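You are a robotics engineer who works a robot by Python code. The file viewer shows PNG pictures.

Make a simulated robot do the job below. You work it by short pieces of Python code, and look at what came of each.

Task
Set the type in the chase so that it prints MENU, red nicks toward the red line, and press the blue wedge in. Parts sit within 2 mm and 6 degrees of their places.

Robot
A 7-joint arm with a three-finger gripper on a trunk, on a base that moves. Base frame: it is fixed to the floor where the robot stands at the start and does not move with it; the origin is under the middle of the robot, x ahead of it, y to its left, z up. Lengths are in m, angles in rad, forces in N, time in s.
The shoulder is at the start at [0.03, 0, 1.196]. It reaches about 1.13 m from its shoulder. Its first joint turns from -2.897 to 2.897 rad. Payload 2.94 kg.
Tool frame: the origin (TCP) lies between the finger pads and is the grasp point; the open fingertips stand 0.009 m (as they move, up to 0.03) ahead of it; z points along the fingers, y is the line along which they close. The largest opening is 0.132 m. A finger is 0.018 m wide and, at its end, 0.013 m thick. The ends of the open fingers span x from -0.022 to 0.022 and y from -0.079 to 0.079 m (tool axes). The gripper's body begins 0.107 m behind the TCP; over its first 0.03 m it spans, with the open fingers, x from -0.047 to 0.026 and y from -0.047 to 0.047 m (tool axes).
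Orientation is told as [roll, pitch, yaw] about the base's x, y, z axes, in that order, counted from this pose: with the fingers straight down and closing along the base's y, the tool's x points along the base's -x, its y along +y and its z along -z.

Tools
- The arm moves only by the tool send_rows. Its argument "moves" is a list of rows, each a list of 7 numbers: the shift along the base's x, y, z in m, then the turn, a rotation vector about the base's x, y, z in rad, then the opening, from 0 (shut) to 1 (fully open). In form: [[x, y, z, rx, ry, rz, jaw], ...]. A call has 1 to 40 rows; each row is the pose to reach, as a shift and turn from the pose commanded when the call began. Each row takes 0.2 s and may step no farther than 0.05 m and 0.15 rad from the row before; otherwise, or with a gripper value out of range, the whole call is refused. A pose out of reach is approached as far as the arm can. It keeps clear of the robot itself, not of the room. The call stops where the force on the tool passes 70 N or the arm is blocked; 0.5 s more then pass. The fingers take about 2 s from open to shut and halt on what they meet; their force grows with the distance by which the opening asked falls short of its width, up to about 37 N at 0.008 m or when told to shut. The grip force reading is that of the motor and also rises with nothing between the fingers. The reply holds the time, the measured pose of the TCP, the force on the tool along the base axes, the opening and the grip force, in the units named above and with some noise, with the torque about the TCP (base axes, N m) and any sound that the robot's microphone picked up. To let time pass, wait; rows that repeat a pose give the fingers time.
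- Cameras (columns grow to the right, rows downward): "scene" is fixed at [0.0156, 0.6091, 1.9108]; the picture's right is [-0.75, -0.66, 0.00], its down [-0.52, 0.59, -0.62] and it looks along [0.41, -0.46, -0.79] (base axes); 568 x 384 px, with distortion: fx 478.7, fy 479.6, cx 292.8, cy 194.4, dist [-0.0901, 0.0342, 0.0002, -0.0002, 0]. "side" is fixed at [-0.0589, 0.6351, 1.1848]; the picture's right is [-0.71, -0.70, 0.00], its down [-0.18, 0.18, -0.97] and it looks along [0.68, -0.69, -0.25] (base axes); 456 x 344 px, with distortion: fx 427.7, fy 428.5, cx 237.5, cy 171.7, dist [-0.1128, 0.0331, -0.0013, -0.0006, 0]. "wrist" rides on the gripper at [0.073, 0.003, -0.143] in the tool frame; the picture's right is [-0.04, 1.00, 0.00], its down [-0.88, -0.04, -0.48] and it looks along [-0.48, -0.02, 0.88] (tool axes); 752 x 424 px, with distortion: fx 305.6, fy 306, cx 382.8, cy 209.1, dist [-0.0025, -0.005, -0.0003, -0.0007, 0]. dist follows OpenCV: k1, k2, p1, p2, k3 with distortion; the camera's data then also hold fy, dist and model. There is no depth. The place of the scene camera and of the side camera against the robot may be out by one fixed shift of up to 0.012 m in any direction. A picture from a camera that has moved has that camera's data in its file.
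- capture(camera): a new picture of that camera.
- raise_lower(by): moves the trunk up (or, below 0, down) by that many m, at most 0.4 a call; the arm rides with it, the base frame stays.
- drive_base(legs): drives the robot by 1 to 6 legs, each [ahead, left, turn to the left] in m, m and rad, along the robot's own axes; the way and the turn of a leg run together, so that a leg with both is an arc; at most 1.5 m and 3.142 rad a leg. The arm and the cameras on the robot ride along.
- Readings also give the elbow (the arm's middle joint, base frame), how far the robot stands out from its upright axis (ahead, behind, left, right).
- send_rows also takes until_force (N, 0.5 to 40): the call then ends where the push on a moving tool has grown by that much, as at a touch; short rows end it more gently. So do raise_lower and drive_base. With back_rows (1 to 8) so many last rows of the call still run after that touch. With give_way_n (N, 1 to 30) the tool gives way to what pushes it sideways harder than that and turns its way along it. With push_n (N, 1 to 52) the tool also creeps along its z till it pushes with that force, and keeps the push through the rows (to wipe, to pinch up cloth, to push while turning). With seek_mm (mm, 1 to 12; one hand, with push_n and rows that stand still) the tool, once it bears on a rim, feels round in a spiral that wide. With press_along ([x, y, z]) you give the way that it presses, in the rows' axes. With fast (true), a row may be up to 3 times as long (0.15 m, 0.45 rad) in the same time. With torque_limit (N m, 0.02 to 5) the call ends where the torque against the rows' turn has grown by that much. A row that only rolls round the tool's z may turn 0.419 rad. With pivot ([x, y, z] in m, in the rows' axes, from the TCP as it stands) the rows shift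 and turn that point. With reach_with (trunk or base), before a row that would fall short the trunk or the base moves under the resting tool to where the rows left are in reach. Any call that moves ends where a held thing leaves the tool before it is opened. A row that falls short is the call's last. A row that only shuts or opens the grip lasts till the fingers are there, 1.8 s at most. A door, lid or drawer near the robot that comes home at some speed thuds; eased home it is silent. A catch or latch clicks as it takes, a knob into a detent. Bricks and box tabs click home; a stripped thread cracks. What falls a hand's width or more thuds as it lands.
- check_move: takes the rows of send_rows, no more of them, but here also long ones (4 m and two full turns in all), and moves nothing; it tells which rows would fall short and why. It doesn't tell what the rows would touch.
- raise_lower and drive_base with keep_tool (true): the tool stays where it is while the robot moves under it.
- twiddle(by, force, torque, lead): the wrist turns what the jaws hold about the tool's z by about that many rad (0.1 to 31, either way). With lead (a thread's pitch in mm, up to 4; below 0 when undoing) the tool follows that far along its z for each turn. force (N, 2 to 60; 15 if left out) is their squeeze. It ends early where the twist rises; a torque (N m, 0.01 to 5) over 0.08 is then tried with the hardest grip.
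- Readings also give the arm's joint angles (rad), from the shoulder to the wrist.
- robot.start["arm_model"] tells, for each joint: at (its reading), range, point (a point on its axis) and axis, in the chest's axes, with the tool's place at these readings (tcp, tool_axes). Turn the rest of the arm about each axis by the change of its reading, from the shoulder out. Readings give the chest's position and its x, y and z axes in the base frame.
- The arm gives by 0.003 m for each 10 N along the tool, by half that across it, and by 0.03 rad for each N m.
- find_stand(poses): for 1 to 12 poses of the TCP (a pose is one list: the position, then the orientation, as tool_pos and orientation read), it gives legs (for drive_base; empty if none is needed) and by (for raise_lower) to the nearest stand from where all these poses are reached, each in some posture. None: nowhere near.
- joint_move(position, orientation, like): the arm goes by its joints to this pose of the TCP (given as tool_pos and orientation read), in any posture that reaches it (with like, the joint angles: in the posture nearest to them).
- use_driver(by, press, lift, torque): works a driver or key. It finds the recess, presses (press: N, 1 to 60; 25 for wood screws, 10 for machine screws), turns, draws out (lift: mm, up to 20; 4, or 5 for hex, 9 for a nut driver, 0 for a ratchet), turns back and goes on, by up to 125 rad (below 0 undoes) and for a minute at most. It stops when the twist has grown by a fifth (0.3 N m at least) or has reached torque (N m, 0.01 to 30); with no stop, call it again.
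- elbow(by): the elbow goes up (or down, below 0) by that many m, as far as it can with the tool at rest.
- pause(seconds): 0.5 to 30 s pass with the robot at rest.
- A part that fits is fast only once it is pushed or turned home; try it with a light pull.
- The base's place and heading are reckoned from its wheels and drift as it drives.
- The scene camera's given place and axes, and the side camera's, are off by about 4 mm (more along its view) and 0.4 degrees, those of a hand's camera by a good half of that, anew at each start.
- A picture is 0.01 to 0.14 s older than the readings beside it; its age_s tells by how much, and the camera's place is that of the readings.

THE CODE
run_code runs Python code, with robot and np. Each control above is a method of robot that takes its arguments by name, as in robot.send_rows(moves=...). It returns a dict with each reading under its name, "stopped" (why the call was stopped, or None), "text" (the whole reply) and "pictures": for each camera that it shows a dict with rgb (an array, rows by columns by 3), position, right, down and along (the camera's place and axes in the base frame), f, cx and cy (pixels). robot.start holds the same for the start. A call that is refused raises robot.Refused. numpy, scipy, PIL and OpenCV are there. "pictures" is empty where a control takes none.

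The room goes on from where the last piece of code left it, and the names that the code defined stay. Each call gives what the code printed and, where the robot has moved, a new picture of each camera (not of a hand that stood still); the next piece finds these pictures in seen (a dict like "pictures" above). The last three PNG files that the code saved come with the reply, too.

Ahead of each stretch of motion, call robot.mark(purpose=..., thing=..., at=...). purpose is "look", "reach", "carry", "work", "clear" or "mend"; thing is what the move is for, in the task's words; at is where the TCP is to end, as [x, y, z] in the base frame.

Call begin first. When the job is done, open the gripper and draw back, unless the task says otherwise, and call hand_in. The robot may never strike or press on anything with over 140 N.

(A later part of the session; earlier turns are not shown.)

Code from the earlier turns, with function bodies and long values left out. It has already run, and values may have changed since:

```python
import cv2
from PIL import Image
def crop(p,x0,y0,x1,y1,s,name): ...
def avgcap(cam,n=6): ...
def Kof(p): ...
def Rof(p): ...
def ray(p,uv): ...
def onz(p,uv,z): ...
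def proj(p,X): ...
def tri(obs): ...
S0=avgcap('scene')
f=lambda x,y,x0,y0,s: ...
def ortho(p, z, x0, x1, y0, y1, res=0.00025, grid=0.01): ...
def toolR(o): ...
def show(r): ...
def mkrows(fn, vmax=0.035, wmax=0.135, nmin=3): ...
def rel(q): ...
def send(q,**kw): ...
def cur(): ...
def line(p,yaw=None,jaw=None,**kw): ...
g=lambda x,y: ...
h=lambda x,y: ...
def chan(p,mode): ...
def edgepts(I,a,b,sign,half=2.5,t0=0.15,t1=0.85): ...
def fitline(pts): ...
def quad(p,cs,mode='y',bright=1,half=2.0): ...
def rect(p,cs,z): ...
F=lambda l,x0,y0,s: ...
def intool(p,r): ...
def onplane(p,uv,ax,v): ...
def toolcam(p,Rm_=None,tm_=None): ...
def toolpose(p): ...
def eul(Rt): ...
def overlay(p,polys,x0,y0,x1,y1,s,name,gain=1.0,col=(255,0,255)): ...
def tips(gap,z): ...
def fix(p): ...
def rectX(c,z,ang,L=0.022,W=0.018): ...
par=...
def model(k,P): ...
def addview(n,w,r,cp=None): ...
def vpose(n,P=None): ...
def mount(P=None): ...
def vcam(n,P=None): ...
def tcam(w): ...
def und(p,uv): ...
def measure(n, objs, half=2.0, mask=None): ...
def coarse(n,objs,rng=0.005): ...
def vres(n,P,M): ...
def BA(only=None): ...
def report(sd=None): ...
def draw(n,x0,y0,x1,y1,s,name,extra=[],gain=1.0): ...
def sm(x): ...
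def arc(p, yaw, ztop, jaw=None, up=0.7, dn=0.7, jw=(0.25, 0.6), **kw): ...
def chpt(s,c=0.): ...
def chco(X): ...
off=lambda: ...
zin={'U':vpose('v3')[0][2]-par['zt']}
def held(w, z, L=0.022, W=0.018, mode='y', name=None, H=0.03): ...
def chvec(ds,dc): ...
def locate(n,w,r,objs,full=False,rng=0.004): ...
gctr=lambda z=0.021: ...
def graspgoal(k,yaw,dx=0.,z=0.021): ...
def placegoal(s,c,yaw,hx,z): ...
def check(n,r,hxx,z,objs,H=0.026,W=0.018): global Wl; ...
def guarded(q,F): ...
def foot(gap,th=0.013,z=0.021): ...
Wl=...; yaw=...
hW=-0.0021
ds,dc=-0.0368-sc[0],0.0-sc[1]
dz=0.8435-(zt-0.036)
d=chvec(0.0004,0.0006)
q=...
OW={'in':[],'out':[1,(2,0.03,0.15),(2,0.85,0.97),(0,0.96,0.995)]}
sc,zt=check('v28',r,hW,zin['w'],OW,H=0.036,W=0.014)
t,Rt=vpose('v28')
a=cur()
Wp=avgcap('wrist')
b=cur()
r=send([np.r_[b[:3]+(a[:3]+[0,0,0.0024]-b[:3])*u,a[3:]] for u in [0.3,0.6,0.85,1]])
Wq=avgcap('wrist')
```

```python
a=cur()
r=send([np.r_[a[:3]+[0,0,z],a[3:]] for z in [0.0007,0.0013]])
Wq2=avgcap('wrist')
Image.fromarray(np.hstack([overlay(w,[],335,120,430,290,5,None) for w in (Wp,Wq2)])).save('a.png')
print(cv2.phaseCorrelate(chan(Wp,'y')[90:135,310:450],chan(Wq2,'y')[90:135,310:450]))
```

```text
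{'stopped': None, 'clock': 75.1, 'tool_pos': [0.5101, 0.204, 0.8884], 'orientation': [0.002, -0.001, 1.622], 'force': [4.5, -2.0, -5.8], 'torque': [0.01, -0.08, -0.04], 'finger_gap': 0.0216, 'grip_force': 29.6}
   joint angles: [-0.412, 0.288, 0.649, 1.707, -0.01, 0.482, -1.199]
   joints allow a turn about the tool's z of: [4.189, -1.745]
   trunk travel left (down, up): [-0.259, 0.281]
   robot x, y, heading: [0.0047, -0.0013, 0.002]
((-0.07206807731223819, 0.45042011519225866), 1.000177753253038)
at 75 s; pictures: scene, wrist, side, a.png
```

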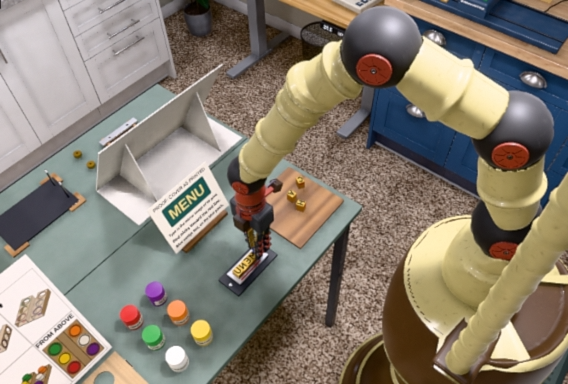

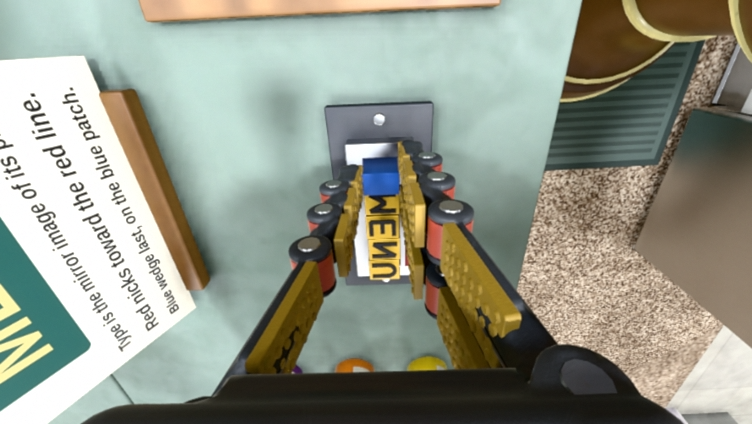

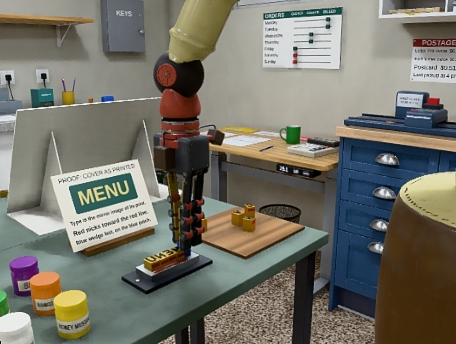

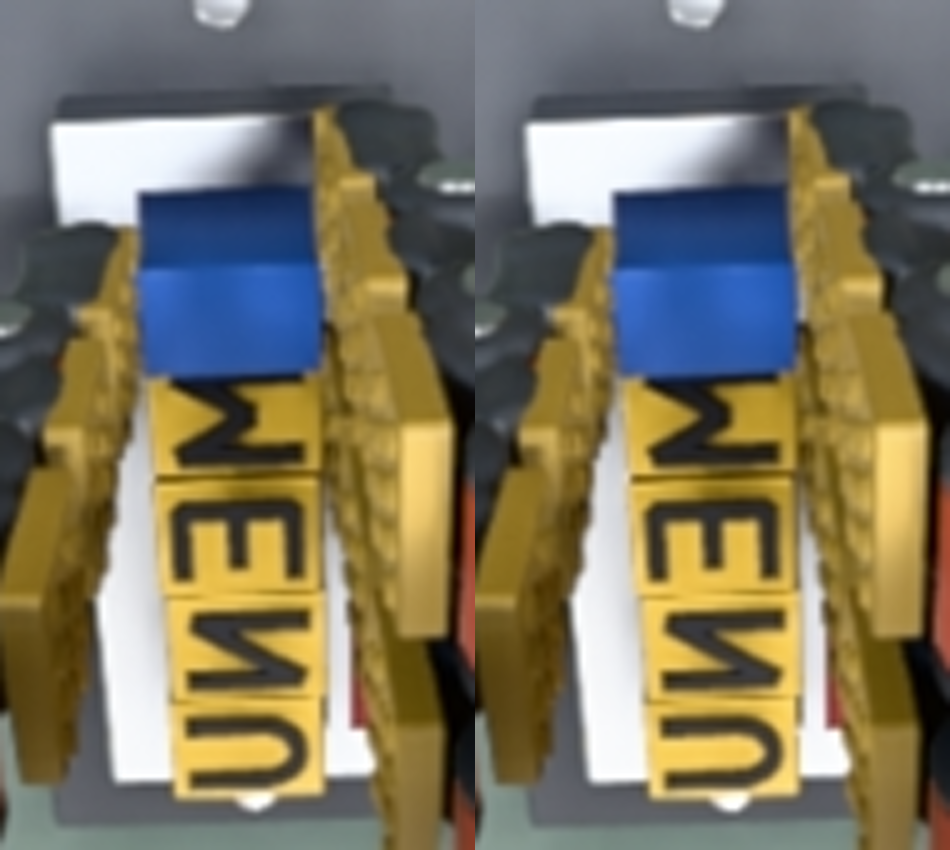

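```python
a=cur();p=a[:3]+[0.0004,-0.0002,-0.0019]
robot.mark(purpose='clear',thing='blue wedge',at=[0.51,0.204,0.99])
r=send([np.r_[p,a[3:]],np.r_[p,a[3],0.27]])
b=cur()
r=send(mkrows(lambda s:np.r_[b[:3]+[0,0,0.10*s],b[3],0.27+0.45*sm((s-0.1)/0.8)],vmax=0.025))
Wf=avgcap('wrist');Df=avgcap('side');Sf=avgcap('scene')
t,Rt=locate('vf',Wf,r,{'out':[0,1,2]})
draw('vf',345,80,420,190,9,'a.png',[rectX(chpt(s),par['zt'],par['cha'],0.018,0.022) for s in (0.0348,0.0164,-0.002,-0.0204)]+[rectX(chpt(-0.0367),par['zw'],par['cha'],0.014,0.022)])
crop(Df,110,190,320,300,6,'b.png')
Image.fromarray(np.hstack([overlay(w,[],200,160,350,305,4,None) for w in (S0,Sf)])).save('c.png')
```

```text
{'stopped': None, 'clock': 76.2, 'tool_pos': [0.5097, 0.2035, 0.8886], 'orientation': [0.003, 0.0, 1.622], 'force': [-0.1, -0.2, 0.2], 'torque': [0.0, 0.0, 0.0], 'finger_gap': 0.0357, 'grip_force': 0.1}
   joint angles: [-0.41, 0.29, 0.649, 1.705, -0.01, 0.483, -1.203]
   joints allow a turn about the tool's z of: [4.189, -1.745]
   trunk travel left (down, up): [-0.259, 0.281]
   robot x, y, heading: [0.0046, -0.0013, 0.002]
{'stopped': None, 'clock': 78.0, 'tool_pos': [0.5113, 0.2017, 0.9885], 'orientation': [0.0, 0.001, 1.621], 'force': [0.8, 0.4, 0.2], 'torque': [0.03, -0.04, 0.0], 'finger_gap': 0.0949, 'grip_force': 0.1}
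   joint angles: [-0.407, 0.143, 0.564, 1.754, -0.007, 0.665, -1.21]
   joints allow a turn about the tool's z of: [4.189, -1.745]
   trunk travel left (down, up): [-0.259, 0.281]
   robot x, y, heading: [0.0047, -0.0013, 0.002]
rms 1.1 31
rms 1.1 31
vf [0.5098 0.2017 0.9882] [0.0014 0.0005 1.6216] chase co [-0.04   -0.0004] cmd err [-0.0022 -0.0017  0.0027]
at 78 s; pictures: scene, wrist, side, a.png, b.png, c.png
```

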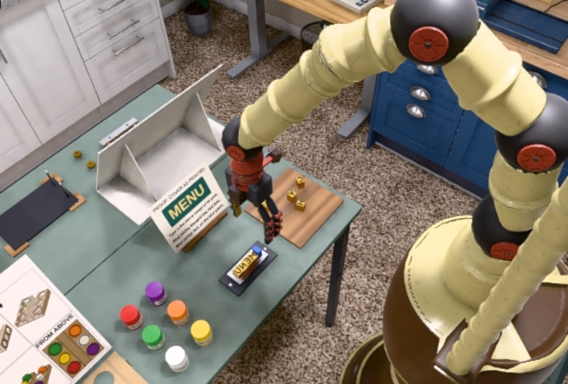

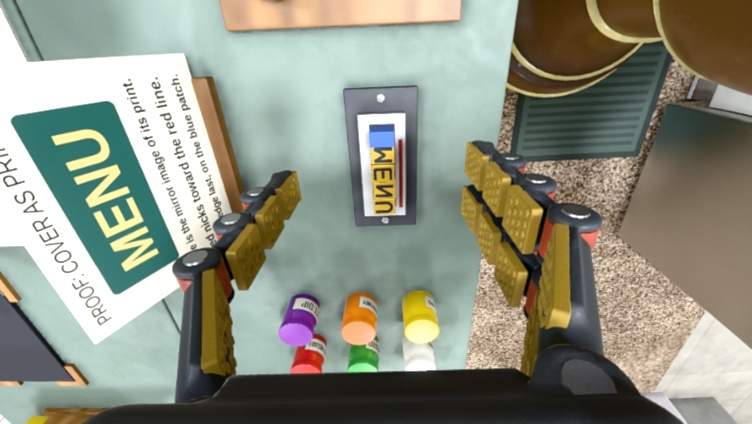

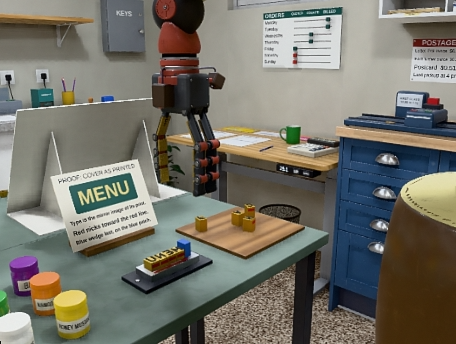

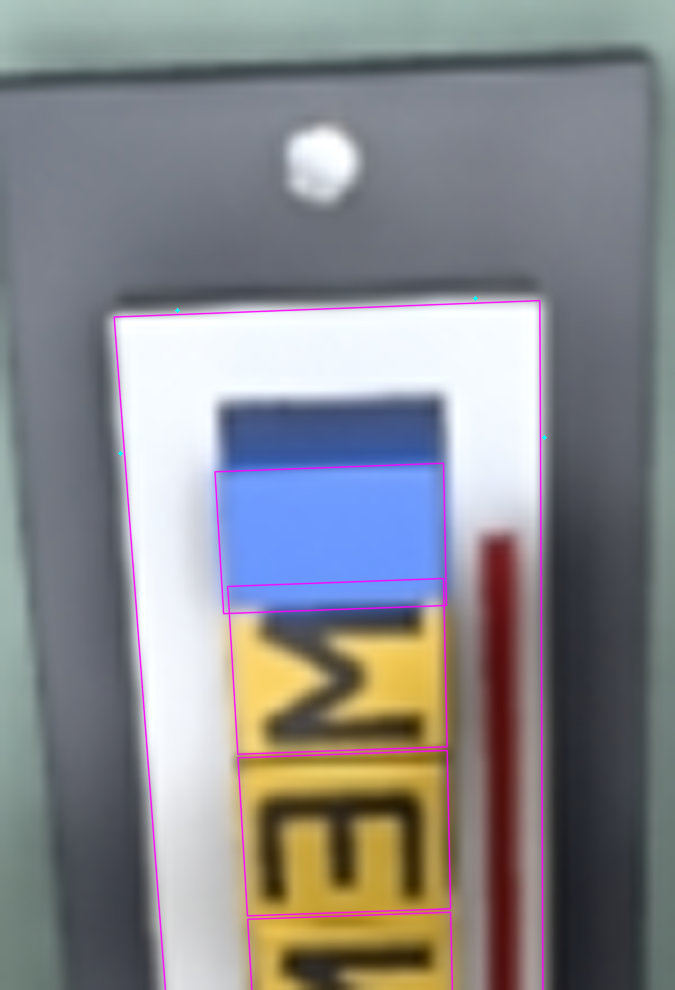

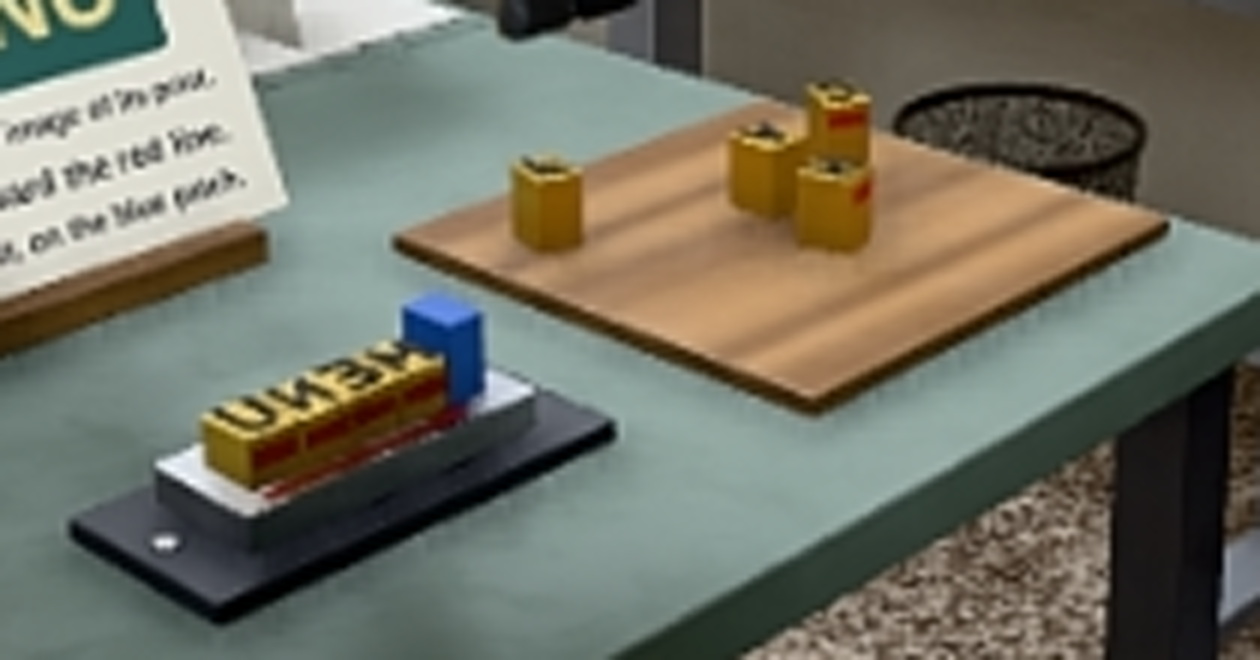

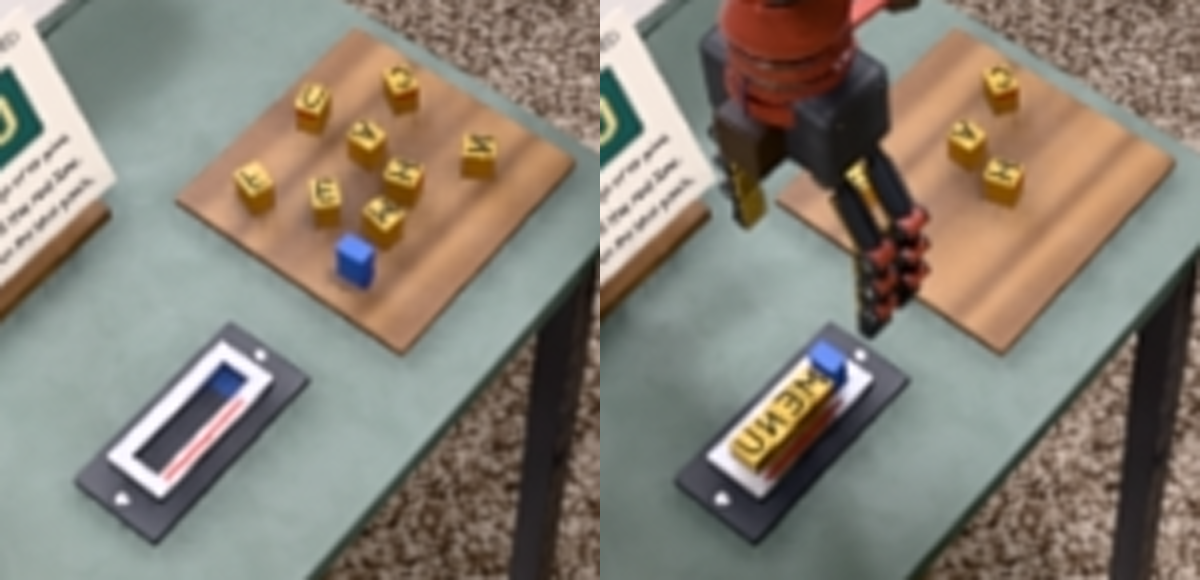

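Request:
hand_in()

```text
Handed in.
```

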